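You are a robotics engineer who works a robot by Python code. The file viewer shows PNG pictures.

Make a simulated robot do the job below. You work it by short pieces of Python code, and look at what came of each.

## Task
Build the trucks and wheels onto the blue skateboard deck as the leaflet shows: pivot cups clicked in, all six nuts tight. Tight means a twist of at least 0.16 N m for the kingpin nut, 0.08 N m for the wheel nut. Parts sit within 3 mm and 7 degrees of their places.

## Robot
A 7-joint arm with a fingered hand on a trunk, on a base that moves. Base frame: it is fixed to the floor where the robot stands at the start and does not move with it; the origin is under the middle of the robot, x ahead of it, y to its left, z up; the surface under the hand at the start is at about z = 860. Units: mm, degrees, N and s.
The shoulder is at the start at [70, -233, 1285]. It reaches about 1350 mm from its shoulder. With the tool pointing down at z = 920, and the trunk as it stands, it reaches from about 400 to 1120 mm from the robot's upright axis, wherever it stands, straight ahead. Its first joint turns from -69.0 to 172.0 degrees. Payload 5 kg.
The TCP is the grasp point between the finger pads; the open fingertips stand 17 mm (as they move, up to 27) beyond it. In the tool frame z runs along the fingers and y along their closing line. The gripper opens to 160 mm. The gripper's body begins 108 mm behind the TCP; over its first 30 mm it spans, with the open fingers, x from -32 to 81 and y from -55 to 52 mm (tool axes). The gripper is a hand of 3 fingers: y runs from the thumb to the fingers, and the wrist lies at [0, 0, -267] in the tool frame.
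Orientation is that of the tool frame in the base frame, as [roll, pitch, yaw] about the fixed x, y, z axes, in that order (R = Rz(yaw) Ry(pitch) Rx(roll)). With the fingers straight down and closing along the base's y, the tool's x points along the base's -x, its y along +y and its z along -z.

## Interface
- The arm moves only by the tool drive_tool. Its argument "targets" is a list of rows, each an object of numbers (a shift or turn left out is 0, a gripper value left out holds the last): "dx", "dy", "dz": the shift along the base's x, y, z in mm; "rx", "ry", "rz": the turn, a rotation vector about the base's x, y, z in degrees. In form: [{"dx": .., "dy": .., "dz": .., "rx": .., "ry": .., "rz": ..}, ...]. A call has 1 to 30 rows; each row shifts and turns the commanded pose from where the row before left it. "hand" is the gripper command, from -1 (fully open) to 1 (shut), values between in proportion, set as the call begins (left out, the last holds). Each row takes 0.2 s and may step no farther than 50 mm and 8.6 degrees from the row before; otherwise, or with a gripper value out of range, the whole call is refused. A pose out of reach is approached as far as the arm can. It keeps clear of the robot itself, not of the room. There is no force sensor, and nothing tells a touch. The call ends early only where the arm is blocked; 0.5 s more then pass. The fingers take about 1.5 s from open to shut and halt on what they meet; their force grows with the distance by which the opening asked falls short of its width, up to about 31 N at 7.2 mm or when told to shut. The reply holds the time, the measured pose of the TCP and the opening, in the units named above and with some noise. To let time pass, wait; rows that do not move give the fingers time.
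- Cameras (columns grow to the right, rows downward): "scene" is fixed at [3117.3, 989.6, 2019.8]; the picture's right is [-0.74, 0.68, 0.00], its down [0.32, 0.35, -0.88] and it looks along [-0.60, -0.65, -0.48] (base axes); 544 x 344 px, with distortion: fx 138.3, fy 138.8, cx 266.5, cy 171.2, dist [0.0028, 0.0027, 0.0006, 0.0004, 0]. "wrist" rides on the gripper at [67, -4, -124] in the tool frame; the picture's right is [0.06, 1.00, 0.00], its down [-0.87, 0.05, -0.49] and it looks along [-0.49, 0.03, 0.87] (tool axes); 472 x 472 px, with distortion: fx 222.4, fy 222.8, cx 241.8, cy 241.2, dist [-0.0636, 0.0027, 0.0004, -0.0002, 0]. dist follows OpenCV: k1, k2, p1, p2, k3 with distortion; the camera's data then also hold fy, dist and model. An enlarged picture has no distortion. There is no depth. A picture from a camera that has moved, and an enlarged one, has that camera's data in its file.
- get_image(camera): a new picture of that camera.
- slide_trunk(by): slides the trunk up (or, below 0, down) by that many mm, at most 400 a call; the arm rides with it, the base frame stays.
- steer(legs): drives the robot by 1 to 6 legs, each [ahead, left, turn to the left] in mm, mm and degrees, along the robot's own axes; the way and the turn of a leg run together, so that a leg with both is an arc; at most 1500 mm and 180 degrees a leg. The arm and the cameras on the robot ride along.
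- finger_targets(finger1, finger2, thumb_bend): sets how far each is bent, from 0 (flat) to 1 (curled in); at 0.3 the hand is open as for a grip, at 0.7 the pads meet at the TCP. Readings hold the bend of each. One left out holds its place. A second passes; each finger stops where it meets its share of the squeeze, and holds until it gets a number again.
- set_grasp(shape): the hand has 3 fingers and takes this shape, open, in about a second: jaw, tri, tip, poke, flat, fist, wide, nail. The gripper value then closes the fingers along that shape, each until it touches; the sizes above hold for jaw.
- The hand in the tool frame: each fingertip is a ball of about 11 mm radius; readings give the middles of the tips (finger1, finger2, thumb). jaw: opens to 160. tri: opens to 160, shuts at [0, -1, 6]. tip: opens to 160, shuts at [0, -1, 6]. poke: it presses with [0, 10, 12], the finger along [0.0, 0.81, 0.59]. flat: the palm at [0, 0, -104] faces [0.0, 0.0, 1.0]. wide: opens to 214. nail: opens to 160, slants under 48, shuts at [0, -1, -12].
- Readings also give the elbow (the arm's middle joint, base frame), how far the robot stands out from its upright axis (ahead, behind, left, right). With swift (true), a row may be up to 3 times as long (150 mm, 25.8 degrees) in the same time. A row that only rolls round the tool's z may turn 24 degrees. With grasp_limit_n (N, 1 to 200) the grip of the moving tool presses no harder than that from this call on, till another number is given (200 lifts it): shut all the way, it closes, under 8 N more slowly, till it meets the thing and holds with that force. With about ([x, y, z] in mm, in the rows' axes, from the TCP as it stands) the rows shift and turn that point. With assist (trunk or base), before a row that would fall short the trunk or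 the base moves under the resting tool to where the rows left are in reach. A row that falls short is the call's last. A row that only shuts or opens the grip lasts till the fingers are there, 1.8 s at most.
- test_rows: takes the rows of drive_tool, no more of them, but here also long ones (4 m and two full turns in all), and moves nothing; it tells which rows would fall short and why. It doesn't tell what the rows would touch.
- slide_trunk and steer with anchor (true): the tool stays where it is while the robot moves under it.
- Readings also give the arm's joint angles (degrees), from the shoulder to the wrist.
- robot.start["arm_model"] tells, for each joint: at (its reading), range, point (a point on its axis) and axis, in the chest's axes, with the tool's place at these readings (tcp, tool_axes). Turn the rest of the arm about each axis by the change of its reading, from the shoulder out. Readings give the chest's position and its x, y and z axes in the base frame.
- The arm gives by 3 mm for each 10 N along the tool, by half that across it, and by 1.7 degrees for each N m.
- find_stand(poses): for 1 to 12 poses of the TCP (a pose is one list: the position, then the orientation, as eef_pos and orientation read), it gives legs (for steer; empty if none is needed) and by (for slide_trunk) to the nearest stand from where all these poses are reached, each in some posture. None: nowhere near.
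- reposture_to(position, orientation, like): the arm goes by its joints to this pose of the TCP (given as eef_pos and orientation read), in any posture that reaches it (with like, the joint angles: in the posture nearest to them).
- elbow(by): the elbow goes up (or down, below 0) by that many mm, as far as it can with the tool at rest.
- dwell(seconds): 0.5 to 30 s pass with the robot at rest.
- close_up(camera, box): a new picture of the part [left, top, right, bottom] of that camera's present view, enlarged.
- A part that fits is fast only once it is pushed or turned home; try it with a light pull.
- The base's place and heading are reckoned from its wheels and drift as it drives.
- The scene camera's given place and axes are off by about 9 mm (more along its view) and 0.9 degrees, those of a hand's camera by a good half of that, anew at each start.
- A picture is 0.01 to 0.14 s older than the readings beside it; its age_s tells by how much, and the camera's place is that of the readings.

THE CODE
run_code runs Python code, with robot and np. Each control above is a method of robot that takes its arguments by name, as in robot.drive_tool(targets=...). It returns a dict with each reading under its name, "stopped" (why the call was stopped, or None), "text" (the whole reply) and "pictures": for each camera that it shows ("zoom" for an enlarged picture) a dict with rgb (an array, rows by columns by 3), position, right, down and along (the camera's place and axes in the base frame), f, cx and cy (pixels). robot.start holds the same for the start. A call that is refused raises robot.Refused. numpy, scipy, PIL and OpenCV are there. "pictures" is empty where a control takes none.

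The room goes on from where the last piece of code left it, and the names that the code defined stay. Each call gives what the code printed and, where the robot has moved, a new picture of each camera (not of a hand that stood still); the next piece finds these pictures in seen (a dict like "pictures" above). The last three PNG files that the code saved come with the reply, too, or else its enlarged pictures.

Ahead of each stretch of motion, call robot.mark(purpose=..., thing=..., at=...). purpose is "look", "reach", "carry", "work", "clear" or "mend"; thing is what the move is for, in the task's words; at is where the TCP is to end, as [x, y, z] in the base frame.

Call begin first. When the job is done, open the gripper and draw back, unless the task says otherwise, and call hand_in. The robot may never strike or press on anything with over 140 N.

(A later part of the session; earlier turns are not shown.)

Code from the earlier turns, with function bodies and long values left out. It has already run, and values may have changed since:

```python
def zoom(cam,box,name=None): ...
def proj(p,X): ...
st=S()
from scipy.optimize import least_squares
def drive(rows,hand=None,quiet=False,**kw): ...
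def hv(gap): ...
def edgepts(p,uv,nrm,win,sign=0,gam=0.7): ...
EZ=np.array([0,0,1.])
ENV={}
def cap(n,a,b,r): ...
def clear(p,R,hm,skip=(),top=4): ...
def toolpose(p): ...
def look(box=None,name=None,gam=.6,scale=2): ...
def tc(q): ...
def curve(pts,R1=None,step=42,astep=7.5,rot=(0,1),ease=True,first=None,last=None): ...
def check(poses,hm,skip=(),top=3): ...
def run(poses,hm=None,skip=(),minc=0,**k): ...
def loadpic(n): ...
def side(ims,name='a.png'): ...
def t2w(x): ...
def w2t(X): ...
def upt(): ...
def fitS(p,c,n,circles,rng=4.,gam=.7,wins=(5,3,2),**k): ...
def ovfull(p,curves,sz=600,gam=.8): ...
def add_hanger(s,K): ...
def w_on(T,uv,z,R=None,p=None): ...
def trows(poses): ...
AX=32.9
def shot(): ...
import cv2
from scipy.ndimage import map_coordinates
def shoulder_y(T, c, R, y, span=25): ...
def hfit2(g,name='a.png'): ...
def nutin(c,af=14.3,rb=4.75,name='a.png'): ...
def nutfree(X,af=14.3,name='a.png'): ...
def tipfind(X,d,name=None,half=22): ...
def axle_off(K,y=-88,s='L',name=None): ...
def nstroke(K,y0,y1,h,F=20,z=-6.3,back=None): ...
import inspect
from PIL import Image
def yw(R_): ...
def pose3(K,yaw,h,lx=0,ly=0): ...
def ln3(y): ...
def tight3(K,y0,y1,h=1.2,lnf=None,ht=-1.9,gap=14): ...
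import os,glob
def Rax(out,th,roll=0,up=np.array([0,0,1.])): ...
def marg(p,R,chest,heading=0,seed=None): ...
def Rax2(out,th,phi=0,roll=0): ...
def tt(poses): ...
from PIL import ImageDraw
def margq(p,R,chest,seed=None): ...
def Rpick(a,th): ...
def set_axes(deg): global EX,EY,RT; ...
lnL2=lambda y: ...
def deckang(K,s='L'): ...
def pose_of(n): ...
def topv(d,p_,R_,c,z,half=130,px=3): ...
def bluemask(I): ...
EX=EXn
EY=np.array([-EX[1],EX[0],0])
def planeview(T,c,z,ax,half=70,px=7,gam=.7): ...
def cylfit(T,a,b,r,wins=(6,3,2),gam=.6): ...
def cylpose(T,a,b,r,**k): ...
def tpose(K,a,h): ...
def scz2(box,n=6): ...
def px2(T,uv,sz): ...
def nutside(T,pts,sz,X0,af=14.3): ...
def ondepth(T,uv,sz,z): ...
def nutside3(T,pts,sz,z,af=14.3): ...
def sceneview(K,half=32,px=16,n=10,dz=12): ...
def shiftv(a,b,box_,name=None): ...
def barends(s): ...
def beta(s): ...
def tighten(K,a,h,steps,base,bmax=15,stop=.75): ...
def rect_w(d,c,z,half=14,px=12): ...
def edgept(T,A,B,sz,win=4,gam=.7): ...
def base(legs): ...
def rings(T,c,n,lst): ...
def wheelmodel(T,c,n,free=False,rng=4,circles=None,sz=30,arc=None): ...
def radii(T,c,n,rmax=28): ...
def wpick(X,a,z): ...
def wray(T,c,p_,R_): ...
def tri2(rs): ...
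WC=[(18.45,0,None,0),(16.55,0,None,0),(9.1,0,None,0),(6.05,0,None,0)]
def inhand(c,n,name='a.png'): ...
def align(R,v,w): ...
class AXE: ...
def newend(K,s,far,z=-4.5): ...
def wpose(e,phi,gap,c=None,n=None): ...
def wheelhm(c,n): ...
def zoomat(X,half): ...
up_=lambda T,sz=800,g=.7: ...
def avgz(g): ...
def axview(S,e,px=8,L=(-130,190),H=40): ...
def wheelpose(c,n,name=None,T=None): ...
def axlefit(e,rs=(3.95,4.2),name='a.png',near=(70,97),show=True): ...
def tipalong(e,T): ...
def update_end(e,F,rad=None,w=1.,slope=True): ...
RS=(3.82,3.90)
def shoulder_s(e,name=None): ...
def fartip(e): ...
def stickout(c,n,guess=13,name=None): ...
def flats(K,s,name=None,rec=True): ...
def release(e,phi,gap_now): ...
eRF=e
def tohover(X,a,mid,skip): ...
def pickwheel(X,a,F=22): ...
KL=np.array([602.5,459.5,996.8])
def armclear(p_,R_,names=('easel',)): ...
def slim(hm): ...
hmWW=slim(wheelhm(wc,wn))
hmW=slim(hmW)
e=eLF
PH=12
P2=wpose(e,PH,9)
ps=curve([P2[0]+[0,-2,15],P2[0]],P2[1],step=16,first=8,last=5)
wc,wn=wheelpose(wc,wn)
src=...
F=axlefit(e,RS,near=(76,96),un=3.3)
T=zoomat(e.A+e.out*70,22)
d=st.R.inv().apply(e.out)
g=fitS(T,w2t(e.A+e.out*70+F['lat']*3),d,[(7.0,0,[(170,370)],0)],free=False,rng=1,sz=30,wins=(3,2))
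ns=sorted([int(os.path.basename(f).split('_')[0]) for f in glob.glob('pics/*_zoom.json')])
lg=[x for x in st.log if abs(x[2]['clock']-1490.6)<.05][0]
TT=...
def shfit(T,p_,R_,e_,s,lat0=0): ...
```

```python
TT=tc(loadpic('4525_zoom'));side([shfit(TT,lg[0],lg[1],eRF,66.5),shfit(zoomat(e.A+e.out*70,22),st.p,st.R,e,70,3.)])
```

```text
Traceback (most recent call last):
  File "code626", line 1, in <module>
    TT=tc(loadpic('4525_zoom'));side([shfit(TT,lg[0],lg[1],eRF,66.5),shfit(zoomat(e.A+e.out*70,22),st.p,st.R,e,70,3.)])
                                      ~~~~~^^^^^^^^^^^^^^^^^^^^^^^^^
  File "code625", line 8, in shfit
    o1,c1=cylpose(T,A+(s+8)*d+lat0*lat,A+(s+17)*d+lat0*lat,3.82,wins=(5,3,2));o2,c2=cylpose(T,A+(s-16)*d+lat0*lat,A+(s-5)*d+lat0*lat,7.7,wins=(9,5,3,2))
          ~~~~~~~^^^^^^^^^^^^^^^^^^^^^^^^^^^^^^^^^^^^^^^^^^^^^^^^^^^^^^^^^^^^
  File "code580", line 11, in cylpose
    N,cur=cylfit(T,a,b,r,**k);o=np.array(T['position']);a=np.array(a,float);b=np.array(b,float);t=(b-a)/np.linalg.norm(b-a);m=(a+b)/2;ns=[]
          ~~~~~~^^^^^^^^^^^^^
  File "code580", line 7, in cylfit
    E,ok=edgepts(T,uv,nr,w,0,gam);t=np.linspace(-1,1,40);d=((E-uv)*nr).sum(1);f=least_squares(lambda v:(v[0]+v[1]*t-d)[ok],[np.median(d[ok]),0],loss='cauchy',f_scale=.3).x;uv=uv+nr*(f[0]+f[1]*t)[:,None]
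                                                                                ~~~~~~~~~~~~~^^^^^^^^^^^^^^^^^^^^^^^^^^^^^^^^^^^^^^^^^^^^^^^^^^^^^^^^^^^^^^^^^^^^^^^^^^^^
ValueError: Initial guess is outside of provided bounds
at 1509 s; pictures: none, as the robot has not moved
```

```python
def shfit(T,p_,R_,e_,s,lat0=0):
    A=R_.inv().apply(e_.A-p_);d=R_.inv().apply(e_.out);o=np.array(T['position']);lat=np.cross(d,A-o);lat/=np.linalg.norm(lat);rad=np.cross(lat,d);rad*=np.sign(rad@(o-A));off=lambda X:np.round([(X-A)@d,(X-A)@lat,(X-A)@rad],2)
    g=fitS(T,A+s*d+lat0*lat,d,[(7.0,0,[(170,370)],0)],free=False,rng=1,sz=30,wins=(3,2));cur=g['curves'];print('shoulder',off(g['c']),end=' ')
    for nm,a_,b_,r_ in(('shank',s+3,s+12,3.82),('body',s-12,s-3,7.5)):
        try: o1,c1=cylpose(T,A+a_*d+lat0*lat,A+b_*d+lat0*lat,r_,wins=(7,4,2));print(nm,off(o1[1]),end=' ');cur=cur+c1
        except Exception as ex: print(nm,'x',end=' ')
    print();return ovfull(T,cur,600,.7)
side([shfit(TT,lg[0],lg[1],eRF,66.5),shfit(zoomat(e.A+e.out*70,22),st.p,st.R,e,70,3.)]);print(eRF.A,e.A,e is eRF)
```

```text
shoulder [64.84  0.54 -1.64] shank [74.    0.24  4.55] body [ 59.    -0.04 -12.17] 
shoulder [67.96  3.04 -1.89] shank [77.5   3.08 -0.21] body [62.5   2.82  5.7 ] 
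[589.49  55.84 992.07] [605.82 490.37 992.3 ] False
at 1509 s; pictures: a.png
```

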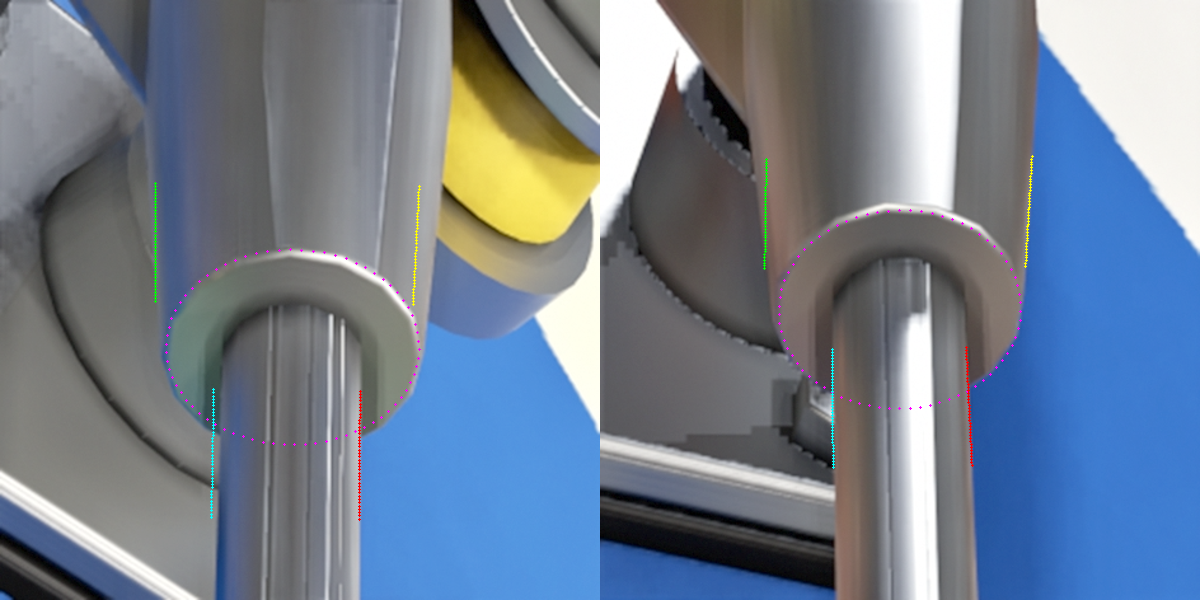

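```python
def update2(e,F,rad,ds=0,slope=True):
    n,f=F['n'],F['f'];sl=(n[1]-f[1])/(n[0]-f[0]);Xt=e.A+e.out*104+F['lat']*(n[1]+sl*(104-n[0]))+F['rad']*rad;out=e.out+F['lat']*sl*slope;e.out=out/np.linalg.norm(out);e.A=Xt-e.out*(104-ds);print('axle',e.A,'heading %.2f'%np.degrees(np.arctan(e.out[1]/e.out[0])))
update2(e,F,.4,3.8)
run([wpose(e,PH,4)]*2);F=axlefit(e,RS,near=(72,92),un=0.)
```

```text
axle [609.69 491.31 993.01] heading -0.98
t 1509.2 cmd [751.75 484.87 998.17] meas-cmd [ 1.93 -2.73 -0.31] rot [-0.05  0.43 -0.42] gap 44.2 q [94, -7, -123, 65, -66, 72, 68] 
Traceback (most recent call last):
  File "code628", line 4, in <module>
    run([wpose(e,PH,4)]*2);F=axlefit(e,RS,near=(72,92),un=0.)
                             ~~~~~~~^^^^^^^^^^^^^^^^^^^^^^^^^
  File "code580", line 11, in cylpose
    N,cur=cylfit(T,a,b,r,**k);o=np.array(T['position']);a=np.array(a,float);b=np.array(b,float);t=(b-a)/np.linalg.norm(b-a);m=(a+b)/2;ns=[]
          ~~~~~~^^^^^^^^^^^^^
  File "code580", line 7, in cylfit
    E,ok=edgepts(T,uv,nr,w,0,gam);t=np.linspace(-1,1,40);d=((E-uv)*nr).sum(1);f=least_squares(lambda v:(v[0]+v[1]*t-d)[ok],[np.median(d[ok]),0],loss='cauchy',f_scale=.3).x;uv=uv+nr*(f[0]+f[1]*t)[:,None]
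                                                                                ~~~~~~~~~~~~~^^^^^^^^^^^^^^^^^^^^^^^^^^^^^^^^^^^^^^^^^^^^^^^^^^^^^^^^^^^^^^^^^^^^^^^^^^^^
ValueError: Initial guess is outside of provided bounds
at 1509 s; pictures: scene, wrist, 4614_zoom.png, 4616_zoom.png
```

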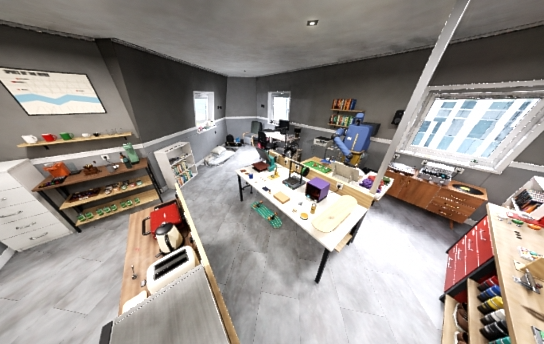

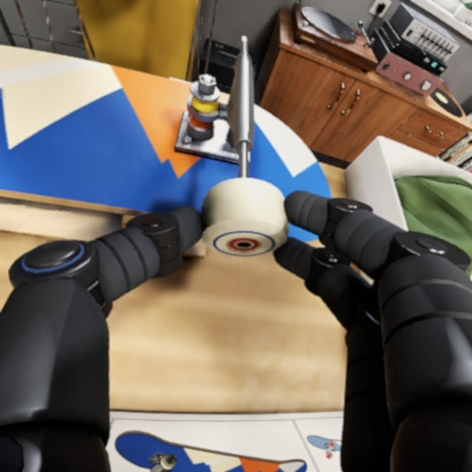

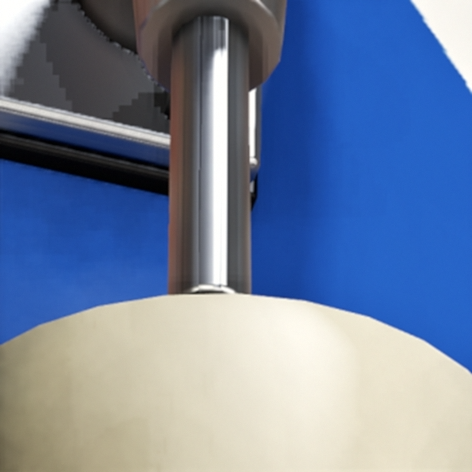

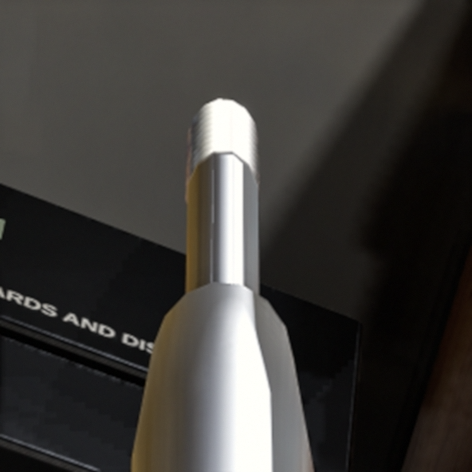

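```python
def axlefit(e,rs=(3.82,3.90),name='a.png',near=(70,97),un=None,thread=False,uf=None):
    A=w2t(e.A);d=st.R.inv().apply(e.out);Tn=zoomat(e.A+e.out*88,32);Tf=zoomat(e.A-e.out*88,20);o=np.array(Tn['position']);lat=np.cross(d,A-o);lat/=np.linalg.norm(lat)
    def coarse(T,s0,s1,r):
        best=None;G=cv2.GaussianBlur((T['rgb']/255.)**.7,(0,0),1.2)
        for u in np.arange(-8,8,.1):
            P=A+np.linspace(s0,s1,20)[:,None]*d+u*lat;v=0
            for sg in(-1,1):
                a_,b_=proj(T,P+sg*(r-.35)*lat),proj(T,P+sg*(r+.35)*lat);v-=1/(1e-4+np.median(np.linalg.norm([map_coordinates(G[:,:,k],a_[:,::-1].T,order=1,mode='nearest')-map_coordinates(G[:,:,k],b_[:,::-1].T,order=1,mode='nearest') for k in range(3)],axis=0)))
            if best is None or v>best[0]: best=(v,u)
        return best[1]
    un=coarse(Tn,*near,rs[0]) if un is None else un;uf=coarse(Tf,-94,-76,rs[0]) if uf is None else uf
    o1,c1=cylpose(Tn,A+near[0]*d+un*lat,A+near[1]*d+un*lat,rs[0],wins=(5,3,2));o3,c3=cylpose(Tf,A-94*d+uf*lat,A-76*d+uf*lat,rs[0],wins=(5,3,2))
    o2,c2=cylpose(Tn,A+100.5*d+un*lat,A+107.5*d+un*lat,rs[1],wins=(5,3,2)) if thread else (o1,[])
    rad=np.cross(lat,d);rad*=np.sign(rad@(o-A));off=lambda X:np.round([(X-A)@d,(X-A)@lat,(X-A)@rad],2)
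    print('(along, lateral, toward camera): shank',off(o1[1]),'thread',off(o2[1]) if thread else '','other shank',off(o3[1]))
    if name: side([ovfull(Tn,c1+c2,600,.7),ovfull(Tf,c3,600,.7)],name)
    return dict(lat=st.R.apply(lat),rad=st.R.apply(rad),n=off(o1[1]),t=off(o2[1]),f=off(o3[1]),Tn=Tn)
F=axlefit(e,near=(76,94),un=0.,name='b.png')
if abs(F['n'][1])<1:
    update2(e,F,0,slope=False);sh0=shoulder_s(e);s0=shot();robot.mark(purpose='work',thing='wheel',at=list(map(float,wpose(e,PH,-46)[0])))
    run([wpose(e,PH,g_) for g_ in(3,1,-1.5,-4,-6,-6)]);s1=shot();print('wheel in hand',shiftv(s0,s1,(195,235,300,280)),'shoulder',sh0,shoulder_s(e,'a.png'))
```

```text
(along, lateral, toward camera): shank [85.   -0.46 -4.42] thread  other shank [-85.    -1.6   -1.56]
axle [609.68 490.99 992.92] heading -0.98
t 1510.7 cmd [741.75 484.72 998.02] meas-cmd [ 2.32 -3.43  0.07] rot [ 0.15  0.25 -0.44] gap 44.4 q [94, -6, -121, 67, -67, 69, 70] 
wheel in hand (array([0.3 , 0.24], dtype=float32), 0.982) shoulder 66.33 62.82
at 1511 s; pictures: scene, wrist, b.png, a.png
```

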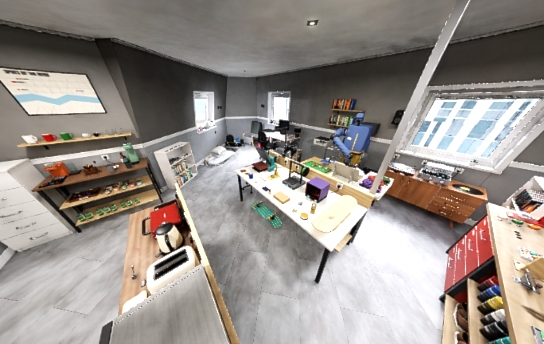

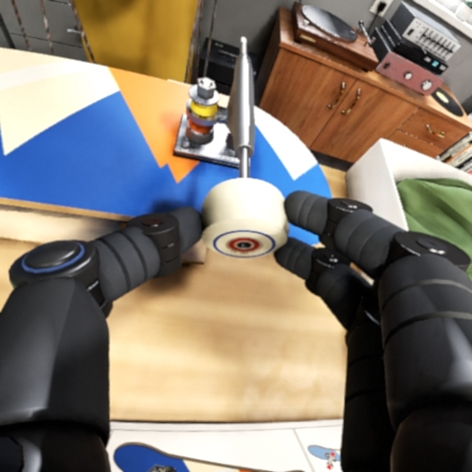

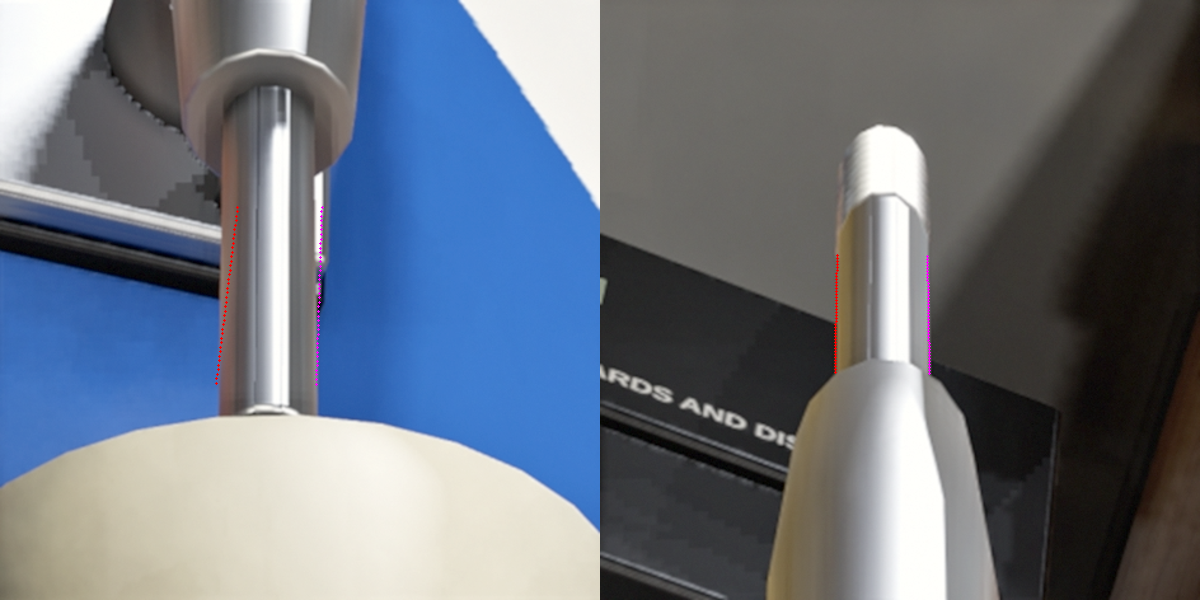

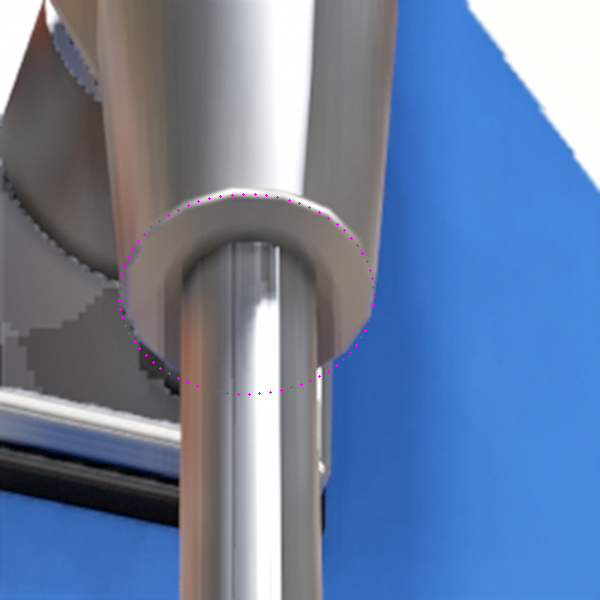

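```python
def axstrip(e,s0=55,s1=115,px=14,H=12,T=None,R_=None,p_=None):
    """picture rectified on the plane through the assumed axle that faces the camera; rows: along the axle, columns: sideways"""
    R_=R_ or st.R;p_=st.p if p_ is None else p_;A=R_.inv().apply(e.A-p_);d=R_.inv().apply(e.out);T=T or zoomat(e.A+e.out*(s0+s1)/2,max(20,(s1-s0)*.62));o=np.array(T['position']);lat=np.cross(d,A-o);lat/=np.linalg.norm(lat)
    U,V=np.meshgrid(np.arange(-H,H,1/px),np.arange(s0,s1,1/px));uv=proj(T,A+U.reshape(-1,1)*lat+V.reshape(-1,1)*d).astype(np.float32).reshape(*U.shape,2)
    return (cv2.remap(T['rgb'].astype(np.float32),uv[...,0],uv[...,1],cv2.INTER_CUBIC).clip(0,255)/255.)**.7,R_.apply(lat)
def stripedges(I,rows,px=14,H=12,r=3.82,rng=3.5):
    """outermost pair of edges about 2r apart"""
    P=I[rows[0]:rows[1]];Gm=np.median(np.linalg.norm(np.gradient(cv2.GaussianBlur(P,(0,0),1.),axis=1),axis=2),axis=0);u=np.arange(-H,H,1/px);best=None
    for c in np.arange(-rng,rng,.05):
        for w in np.arange(r-.3,r+.3,.02):
            a_,b_=np.interp([c-w,c+w],u,Gm);out=np.interp(np.r_[c-w-np.arange(.7,2.5,.1),c+w+np.arange(.7,2.5,.1)],u,Gm).max();v=2/(1/a_+1/b_)-.7*out
            if best is None or v>best[0]: best=(v,c,w)
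    return round(best[1],2),round(best[2],3)
def showstrip(I,marks,px=14,H=12,s0=55):
    im=Image.fromarray((255*I).astype(np.uint8));d=ImageDraw.Draw(im)
    for s in range(int(np.ceil(s0/5)*5),int(s0+len(I)/px),5): d.text((2,(s-s0)*px-5),str(s),fill=(255,255,0));d.line([(20,(s-s0)*px),(30,(s-s0)*px)],fill=(255,255,0))
    for (r0,r1),(c,w) in marks:
        for x in(c-w,c+w):
            for y in range(r0,r1,8): d.point(((x+H)*px,y),fill=(255,0,255))
    for y in range(0,len(I),6): d.point((H*px,y),fill=(0,255,0))
    return im
I,lat=axstrip(e,50,105);m=[((r0,r1),stripedges(I,(r0,r1))) for r0,r1 in((350,470),(470,600))];print(m)
ns=sorted([int(os.path.basename(f).split('_')[0]) for f in glob.glob('pics/*_zoom.json')]);lg=st.log[-2];Tp=[tc(loadpic('%d_zoom'%n)) for n in ns[-12:] if np.linalg.norm(toolpose(loadpic('%d_zoom'%n))[0]-lg[0])<6 and 1300<loadpic('%d_zoom'%n)['f']<1700][-1]
I0,_=axstrip(e,50,105,T=Tp,R_=lg[1],p_=lg[0]);m0=[((r0,r1),stripedges(I0,(r0,r1))) for r0,r1 in((420,560),(560,700))];print(m0)
side([showstrip(I0,m0,s0=50),showstrip(I,m,s0=50)]);print(wheelpose(wc,wn,'b.png'))
```

```text
[((350, 470), (np.float64(-0.15), np.float64(3.8))), ((470, 600), (np.float64(-0.3), np.float64(3.86)))]
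[((420, 560), (np.float64(-0.35), np.float64(3.78))), ((560, 700), (np.float64(-0.25), np.float64(3.76)))]
wheel: rings [-6.82  3.26 -2.26] sides [-6.83  3.25 -2.65] axis [-0.56  0.03 -0.83] 0.66 0.51
(array([-6.83,  3.25, -2.65]), array([-0.56,  0.03, -0.83]))
at 1511 s; pictures: a.png, b.png
```

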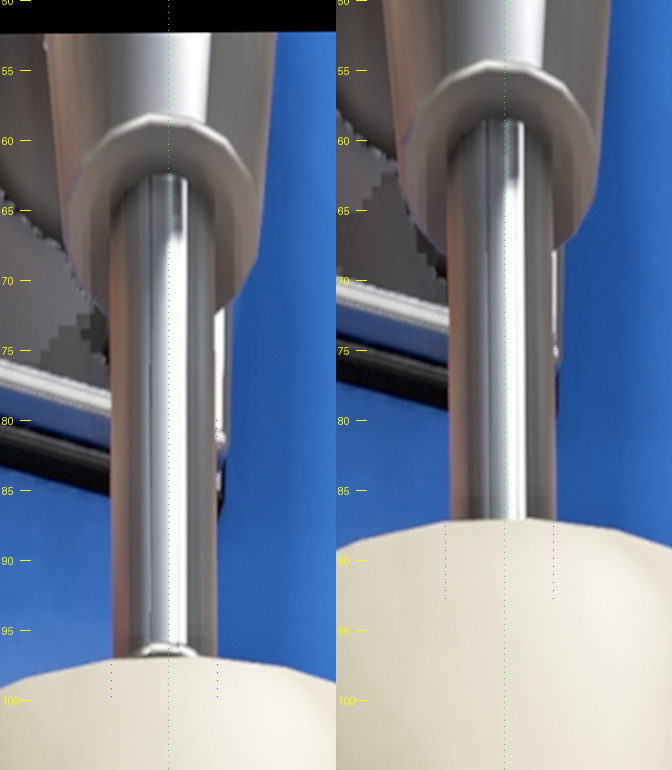

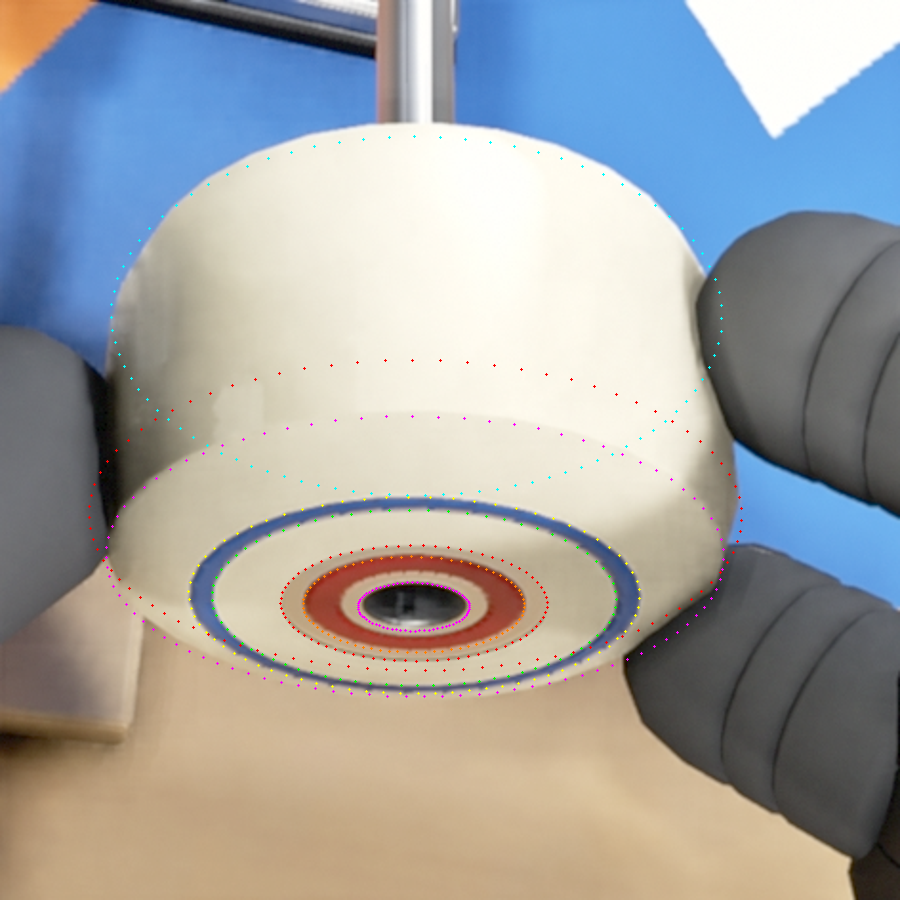

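```python
e.A=e.A-F['rad']*1.6-F['lat']*.2
run([wpose(e,PH,g_) for g_ in(-5,-5)]);print(shoulder_s(e))
run([wpose(e,PH,g_) for g_ in(-7,-9,-9)]);print(shoulder_s(e));wheelpose(wc,wn);I,lat=axstrip(e,50,105);showstrip(I,[],s0=50).save('a.png')
```

```text
t 1511.2 cmd [742.76 484.94 996.43] meas-cmd [ 1.98 -1.85  0.24] rot [ 0.12  0.25 -0.41] gap 45.8 q [94, -6, -121, 67, -67, 70, 70] 
63.17
t 1512.2 cmd [738.76 485.01 996.41] meas-cmd [ 1.79 -2.92 -0.17] rot [ 0.07  0.34 -0.41] gap 45.8 q [93, -6, -120, 68, -67, 69, 70] 
63.76
wheel: rings [-6.75  2.72 -2.37] sides [-6.78  2.72 -2.73] axis [-0.57  0.02 -0.82] 0.66 0.48
at 1512 s; pictures: scene, wrist, a.png
```

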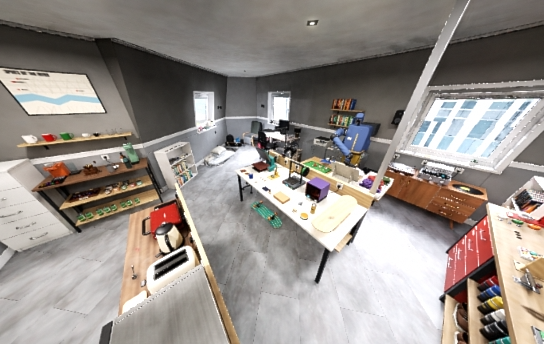

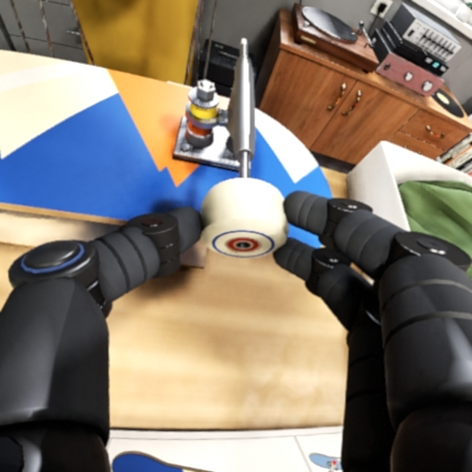

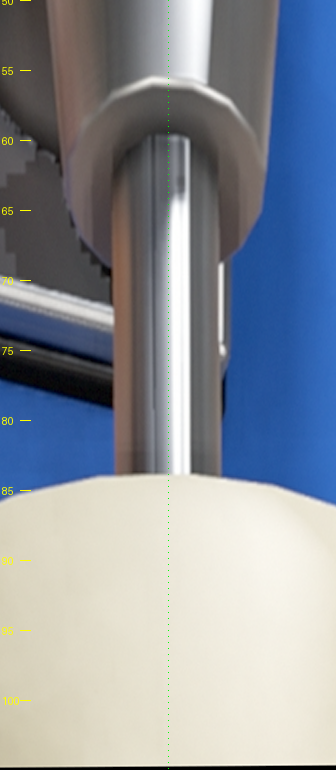

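```python
wc=np.array([-6.78,2.72,-2.73]);wn=np.array([-.572,.02,-.82]);wn/=np.linalg.norm(wn)
Xi=t2w(wc-32*wn);s_i=(Xi-e.A)@e.out;e.A=Xi-e.out*s_i;sh=shoulder_s(e);e.A=e.A+e.out*(sh-66.2);g_now=(Xi-e.A)@e.out-111.5;print(sh,g_now)
run([wpose(e,PH,g_) for g_ in(-11,-18,-26,-34,-40,-43.5,-45,-45)]);so=stickout(wc,wn,13,'a.png');print('stick-out',so)
```

```text
64.14 -5.945406813385418
t 1513.8 cmd [699.87 486.11 995.6 ] meas-cmd [ 1.26 -2.98 -0.24] rot [ 0.1   0.3  -0.25] gap 45.4 q [92, -4, -116, 73, -67, 65, 73] 
stick-out 12.8
at 1514 s; pictures: scene, wrist, a.png
```

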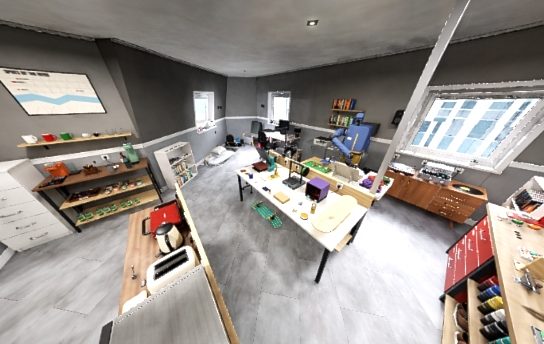

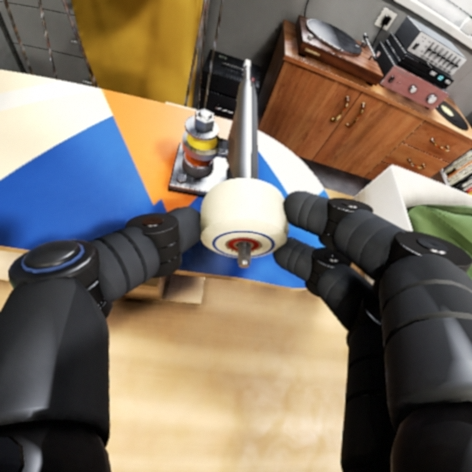

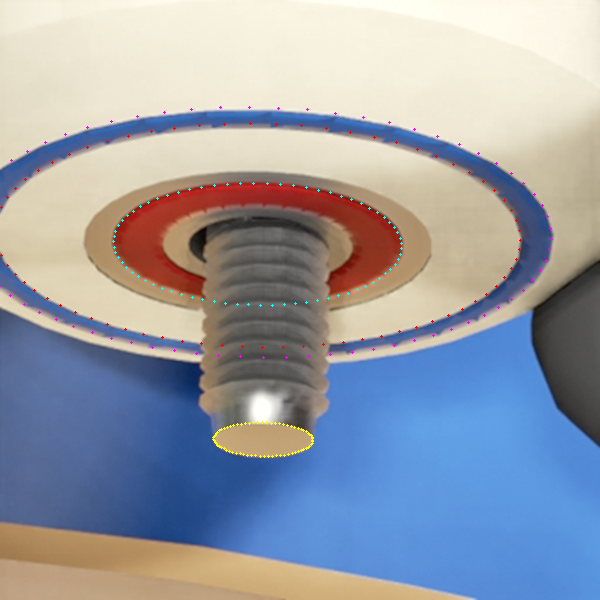

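```python
run([wpose(e,PH,g_) for g_ in(-46.2,-47,-47)]);print('stick-out',stickout(wc,wn,14.3,'a.png'))
release(e,PH,-47);eLF=e;cap('wheelLF',e.A+e.out*81,e.A+e.out*81.1,29)
KL=e.A-AX*np.cross(EZ,e.out)+[0,0,4.5];print(KL)
T=zoomat(KL+[0,10,-40],50);up_(T,1100).save('b.png');Tb=T
```

```text
t 1514.7 cmd [697.87 486.15 995.59] meas-cmd [ 3.07 -3.23  0.12] rot [ 0.21  0.37 -0.2 ] gap 45.4 q [92, -4, -116, 73, -67, 65, 73] 
stick-out 14.55
[[15.7, 47.1, 6.3], [-14.0, 48.1, 5.8], [0.4, -48.9, 5.1]]
[607.07 458.17 996.15]
at 1516 s; pictures: scene, wrist, a.png, b.png
```

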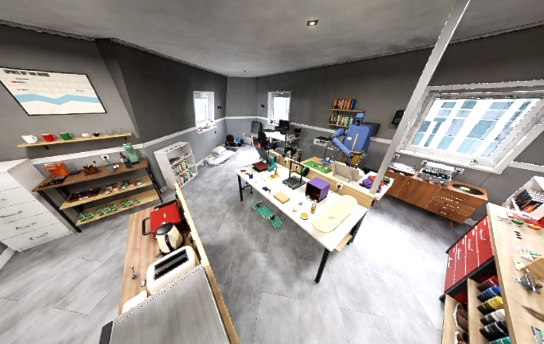

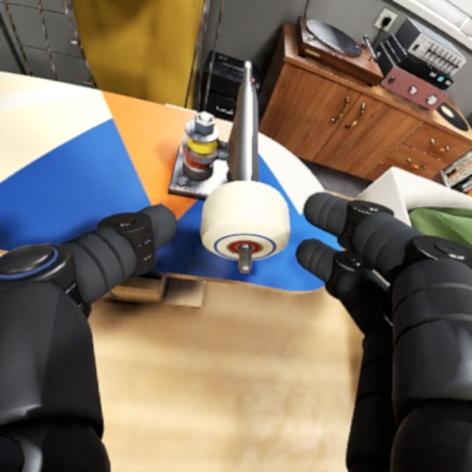

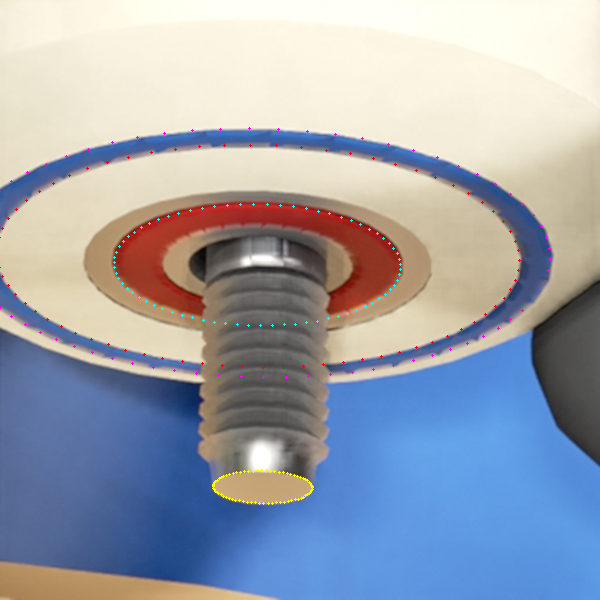

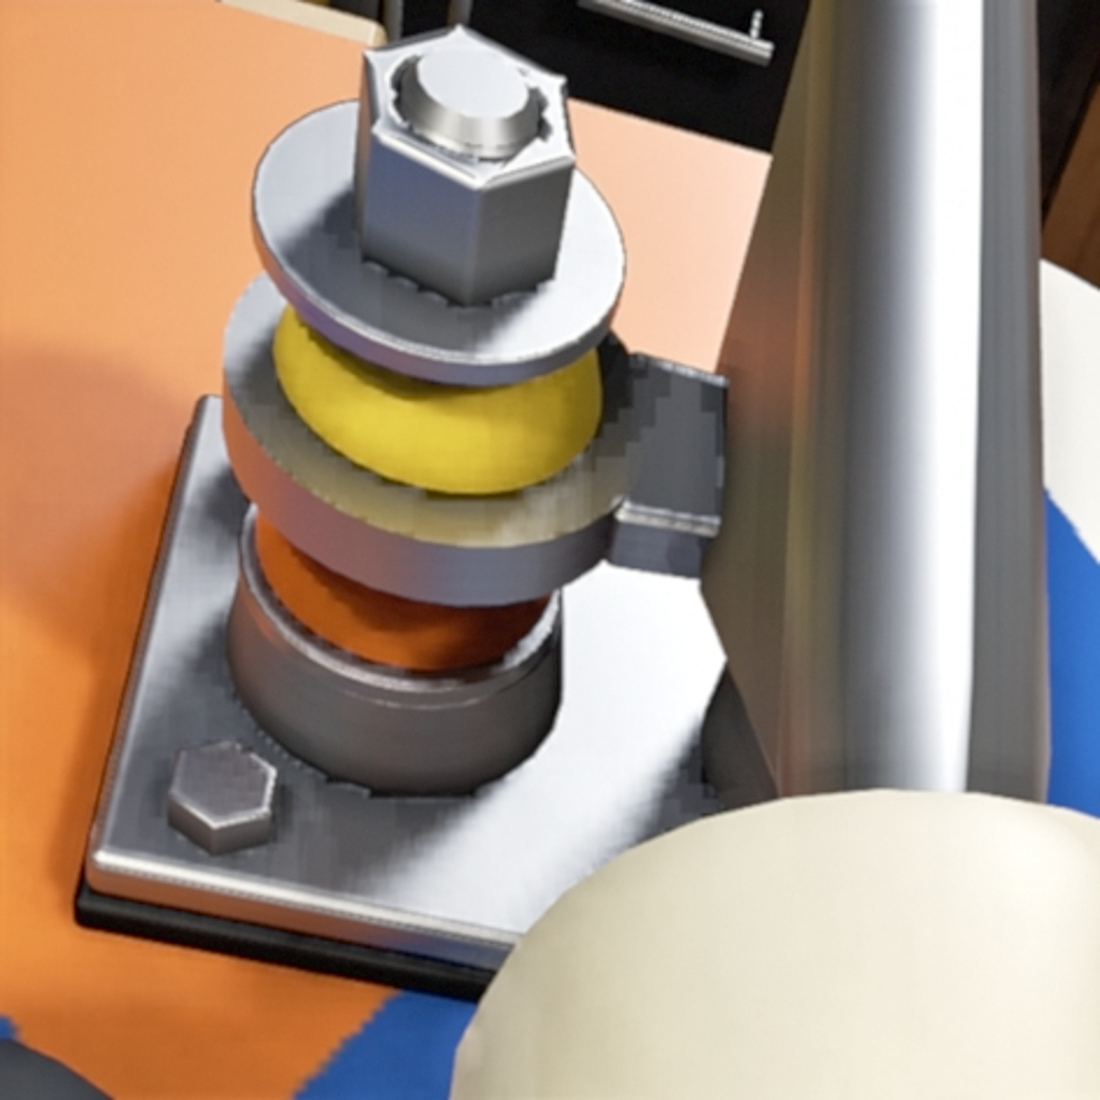

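```python
def deckedge(K,side_,t0,t1,z=937.,half=103,T=None):
    """heading of the deck's long edge near a truck; side_ +1 far, -1 near"""
    T=T or tc(zoom('wrist',[0,0,472,472]));ts=np.linspace(t0,t1,40);P=np.array([w2t(np.r_[(K+side_*half*EX+t*EY)[:2],z]) for t in ts]);uv=proj(T,P);m=(uv>4).all(1)&(uv<468).all(1);uv=uv[m];t=uv[-1]-uv[0];t/=np.linalg.norm(t);nr=np.tile([t[1],-t[0]],(len(uv),1))
    for w in(8,3,2):
        E,ok=edgepts(T,uv,nr,w,0,.8);s=np.linspace(-1,1,len(uv));d=((E-uv)*nr).sum(1);f=least_squares(lambda v:(v[0]+v[1]*s-d)[ok],[np.median(d[ok]),0],loss='cauchy',f_scale=.2).x;uv=uv+nr*(f[0]+f[1]*s)[:,None]
    a,b=w_on(T,uv[0],z),w_on(T,uv[-1],z);return round(-np.degrees(np.arctan((b[0]-a[0])/(b[1]-a[1]))),2),a.round(1),b.round(1),uv,T
r1=deckedge(KL,-1,-170,-10);print(r1[:3]);ovfull(r1[4],[r1[3]],900).save('a.png')
Ia,lat=axstrip(e,-115,-60);Ib,_=axstrip(e,90,118);ma=[((200,480),stripedges(Ia,(200,480),rng=4))];mb=[((170,260),stripedges(Ib,(170,260),r=3.95,rng=4))];print(ma,mb)
sl=(mb[0][1][0]-ma[0][1][0])/(105.4+90.7);print('axle heading',np.degrees(np.arctan(e.out[1]/e.out[0]))+np.degrees(sl)*lat[1]);side([showstrip(Ia,ma,s0=-115),showstrip(Ib,mb,s0=90)],'b.png')
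```

```text
(np.float64(-2.37), array([511.2, 295.1, 937. ]), array([517.7, 451.1, 937. ]))
[((200, 480), (np.float64(0.8), np.float64(3.88)))] [((170, 260), (np.float64(1.25), np.float64(3.89)))]
axle heading -0.8534349851003871
at 1516 s; pictures: a.png, b.png
```

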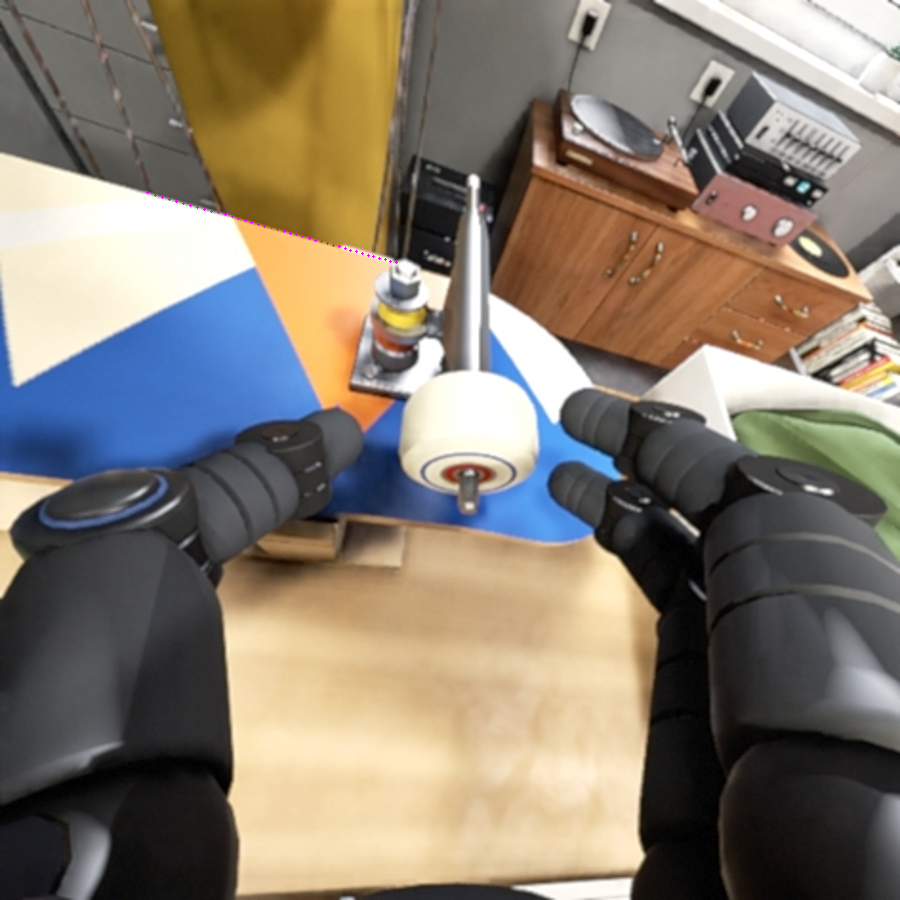

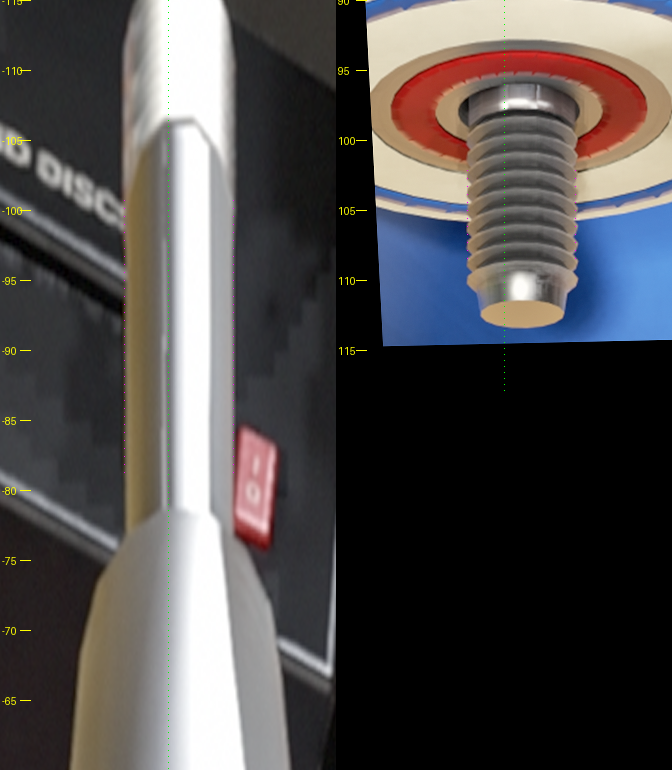

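```python
X=np.r_[ENV['wheelB'][1]+[-2,0],900.];o=[]
for a in list(range(-60,-20,10))+list(range(80,131,10)):
    p_,R_=wpick(X,a,888);o.append((a,clear(p_,R_,hmW,['wheelB','floor','bench'],1)[0][:2]))
print(o)
def tohover(X,a,mid,skip,rot=(.08,.92)):
    z=X[2]-32+20.6;P1=wpick(X,a,z+38);robot.mark(purpose='reach',thing='wheel',at=list(map(float,wpick(X,a,z)[0])))
    ps=curve(mid+[P1[0]+[0,0,16],P1[0]],P1[1],step=46,astep=8.2,rot=rot,first=12,last=8)
    run(ps+[ps[-1]],hmW,['floor']+skip,minc=2,hand=hv(70))
    T=zoomat(X-[0,0,12],55);g=wheelmodel(T,w2t(X),upt(),circles=WC,rng=7);g=wheelmodel(T,g['c'],upt(),circles=WC,rng=.5);X2=t2w(g['c']);print('wheel',X2,round(g['res'],2),'on z',w_on(T,proj(T,g['c']),X[2]),st.last['fingertips']);ovfull(T,g['curves'],600,.7).save('a.png');return X2
X2=tohover(X,105,[st.p+[4,-10,50],[735,330,1065],[815,170,1010]],['wheelLF'])
```

```text
[(-60, (7.2, 'wallN')), (-50, (8.8, 'wnutB')), (-40, (8.6, 'wnutB')), (-30, (9.1, 'deck')), (80, (-5.4, 'wallN')), (90, (-2.2, 'wallN')), (100, (2.9, 'wallN')), (110, (4.5, 'wallN')), (120, (6.5, 'wallN')), (130, (9.7, 'wallN'))]
clear [(16.1, 'wheelB', 'f12', 19), (27.4, 'wallN', 'f12', 19), (30.8, 'haxleL', 'f22', 0)] 21
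t 1521.2 cmd [834.1  116.18 931.29] meas-cmd [ 1.05 -0.51  1.52] rot [-0.3   0.31 -0.3 ] gap 70.0 q [99, 44, -126, 103, -35, 25, -42] 
wheel [836.35 116.9  897.82] 0.43 on z [837.06 114.27 900.  ] [[14.7, 45.0, 5.9], [-14.3, 45.1, 5.7], [0.3, -47.3, 5.1]]
at 1521 s; pictures: scene, wrist, a.png
```

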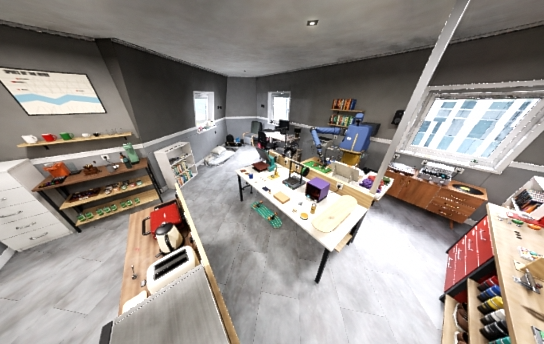

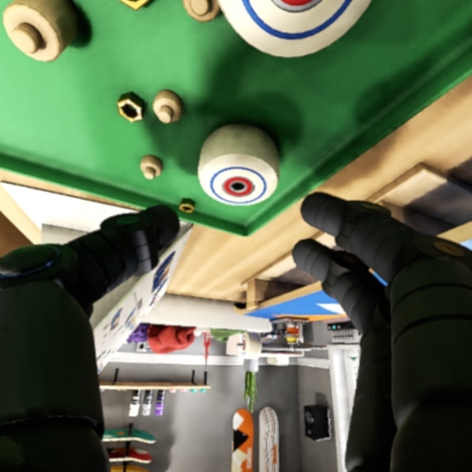

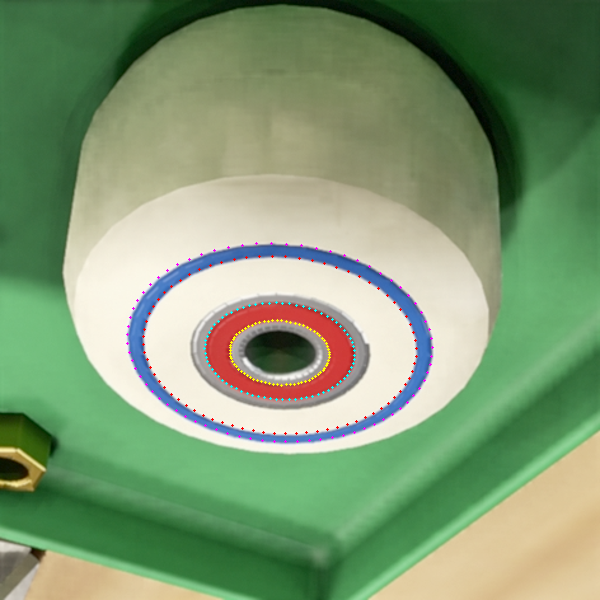

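```python
def pickwheel(X,a,F=22):
    z=X[2]-32+20.6;ps=[wpick(X,a,z+d) for d in(26,14,6,2,0,0)];run(ps,hmW,['floor','bench']+[n for n in ENV if n.startswith('wheel') and ENV[n][0]=='cyl' and np.linalg.norm(ENV[n][1]-X[:2])<15],minc=0)
    drive([dict(dz=0)],hand=1,grasp_limit_n=F,quiet=True);print(st.last['fingertips'],st.last['clock'])
    drive([dict(dz=6),dict(dz=14)],quiet=True);look();print(st.last['fingertips']);return wheelpose(np.array([-6.6,2.8,-2.6]),np.array([-.585,.02,-.811]),'a.png')
wc,wn=pickwheel(np.array([836.4,116.7,898.3]),105);del ENV['wheelB'];hmWW=slim(wheelhm(wc,wn))
```

```text
clear [(5.3, 'wallN', 'f22', 4), (10.7, 'peg4', 'th2', 4), (13.1, 'peg4s', 'th2', 4)] 6
t 1522.6 cmd [836.8  113.28 891.59] meas-cmd [ 3.31 -1.19  2.02] rot [-0.3   0.45 -0.3 ] gap 69.9 q [92, 44, -122, 100, -36, 24, -46] 
[[15.4, 35.4, 4.8], [-14.6, 32.1, 5.8], [-0.1, -33.0, 3.9]] 1524.5
[[15.4, 35.4, 4.8], [-14.8, 32.5, 7.0], [-0.1, -33.0, 3.9]]
wheel: rings [-6.35  2.61 -2.81] sides [-6.41  2.6  -2.74] axis [-0.59  0.03 -0.8 ] 0.44 0.34
at 1525 s; pictures: scene, wrist, a.png
```

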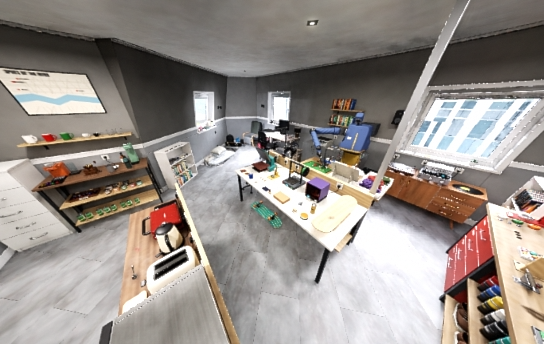

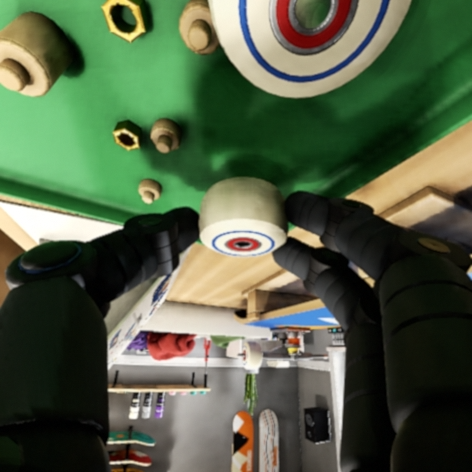

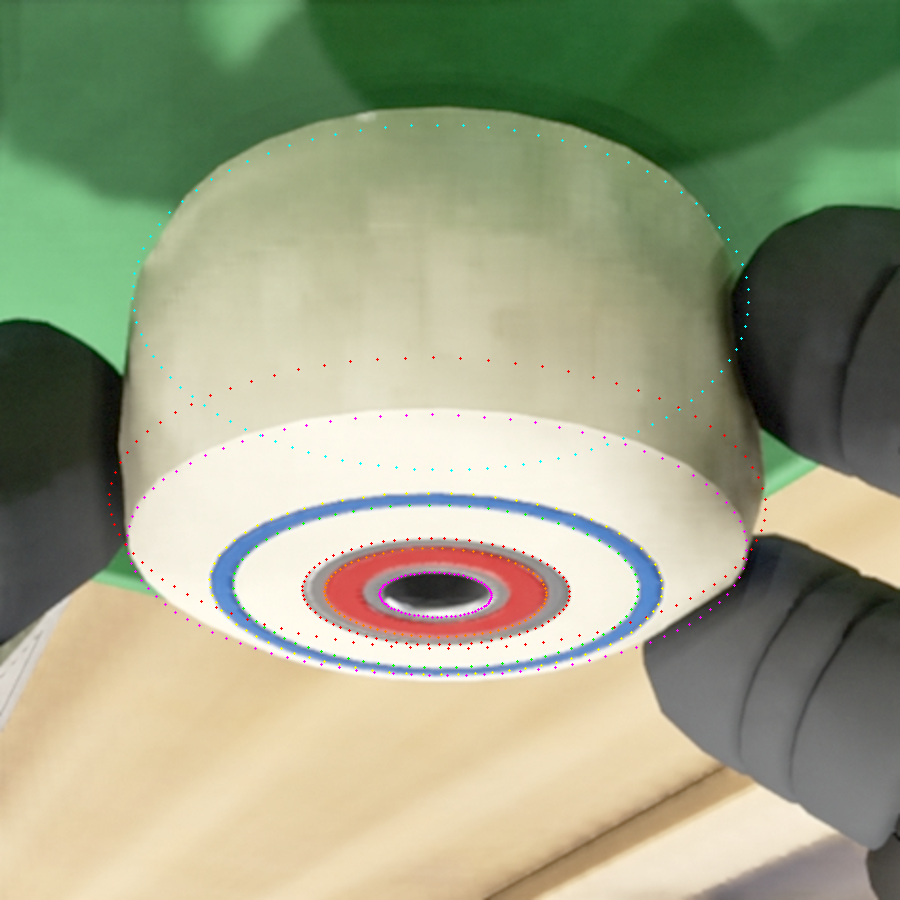

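```python
eLN=AXE();eLN.A=eLF.A.copy();eLN.out=-eLF.out;eLN.s='L';eLN.far=False;e=eLN;PH=40
add_hanger('L',KL);P1=wpose(e,PH,24);print(P1[0])
robot.mark(purpose='carry',thing='wheel',at=list(map(float,wpose(e,PH,-46)[0])))
ps=curve([st.p+[0,0,50],[850,180,1040],[862,250,1075]],P1[1],step=40,astep=8.2,rot=(.15,1),first=12,last=14)
run(ps,hmWW,['floor'],minc=8)
base([[-430,0,0]])
ps=curve([P1[0]+[-12,-60,35],P1[0]],P1[1],step=45,first=14,last=6);print(check(ps,hmWW),trows(ps))
```

```text
[446.21 493.44 994.89]
clear [(27.1, 'wallN', 'f12', 0), (28.8, 'bench', 'part', 0), (30.1, 'peg3', 'part', 0)] 14
t 1528.7 cmd [ 862.  250. 1075.] meas-cmd [ 0.2  -3.07 -0.03] rot [ 0.04  0.17 -0.29] gap 45.5 q [98, 36, -128, 132, -2, -65, -111] 
base [130.1, 251.2, -0.6] -> [-85.0, 252.3, -0.0] stopped in leg 1: the robot was blocked (the scanner: something stands in the base's way); the commanded pose is now the measured one cmd [ 648.75  251.06 1075.  ] meas-cmd [ 1.35 -2.43  0.75] [ 0.1   0.17 -0.29] t 1534.8
[(26.2, 'haxleL', 'part', 10), (49.1, 'deck', 'part', 10), (65.3, 'tailL0', 'part', 10)] every row is in reach
fingertips at the last pose, as now bent (base frame): [[458.0, 457.0, 979.0], [443.0, 476.0, 962.0], [452.0, 516.0, 1014.0]]
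at 1535 s; pictures: scene, wrist
```

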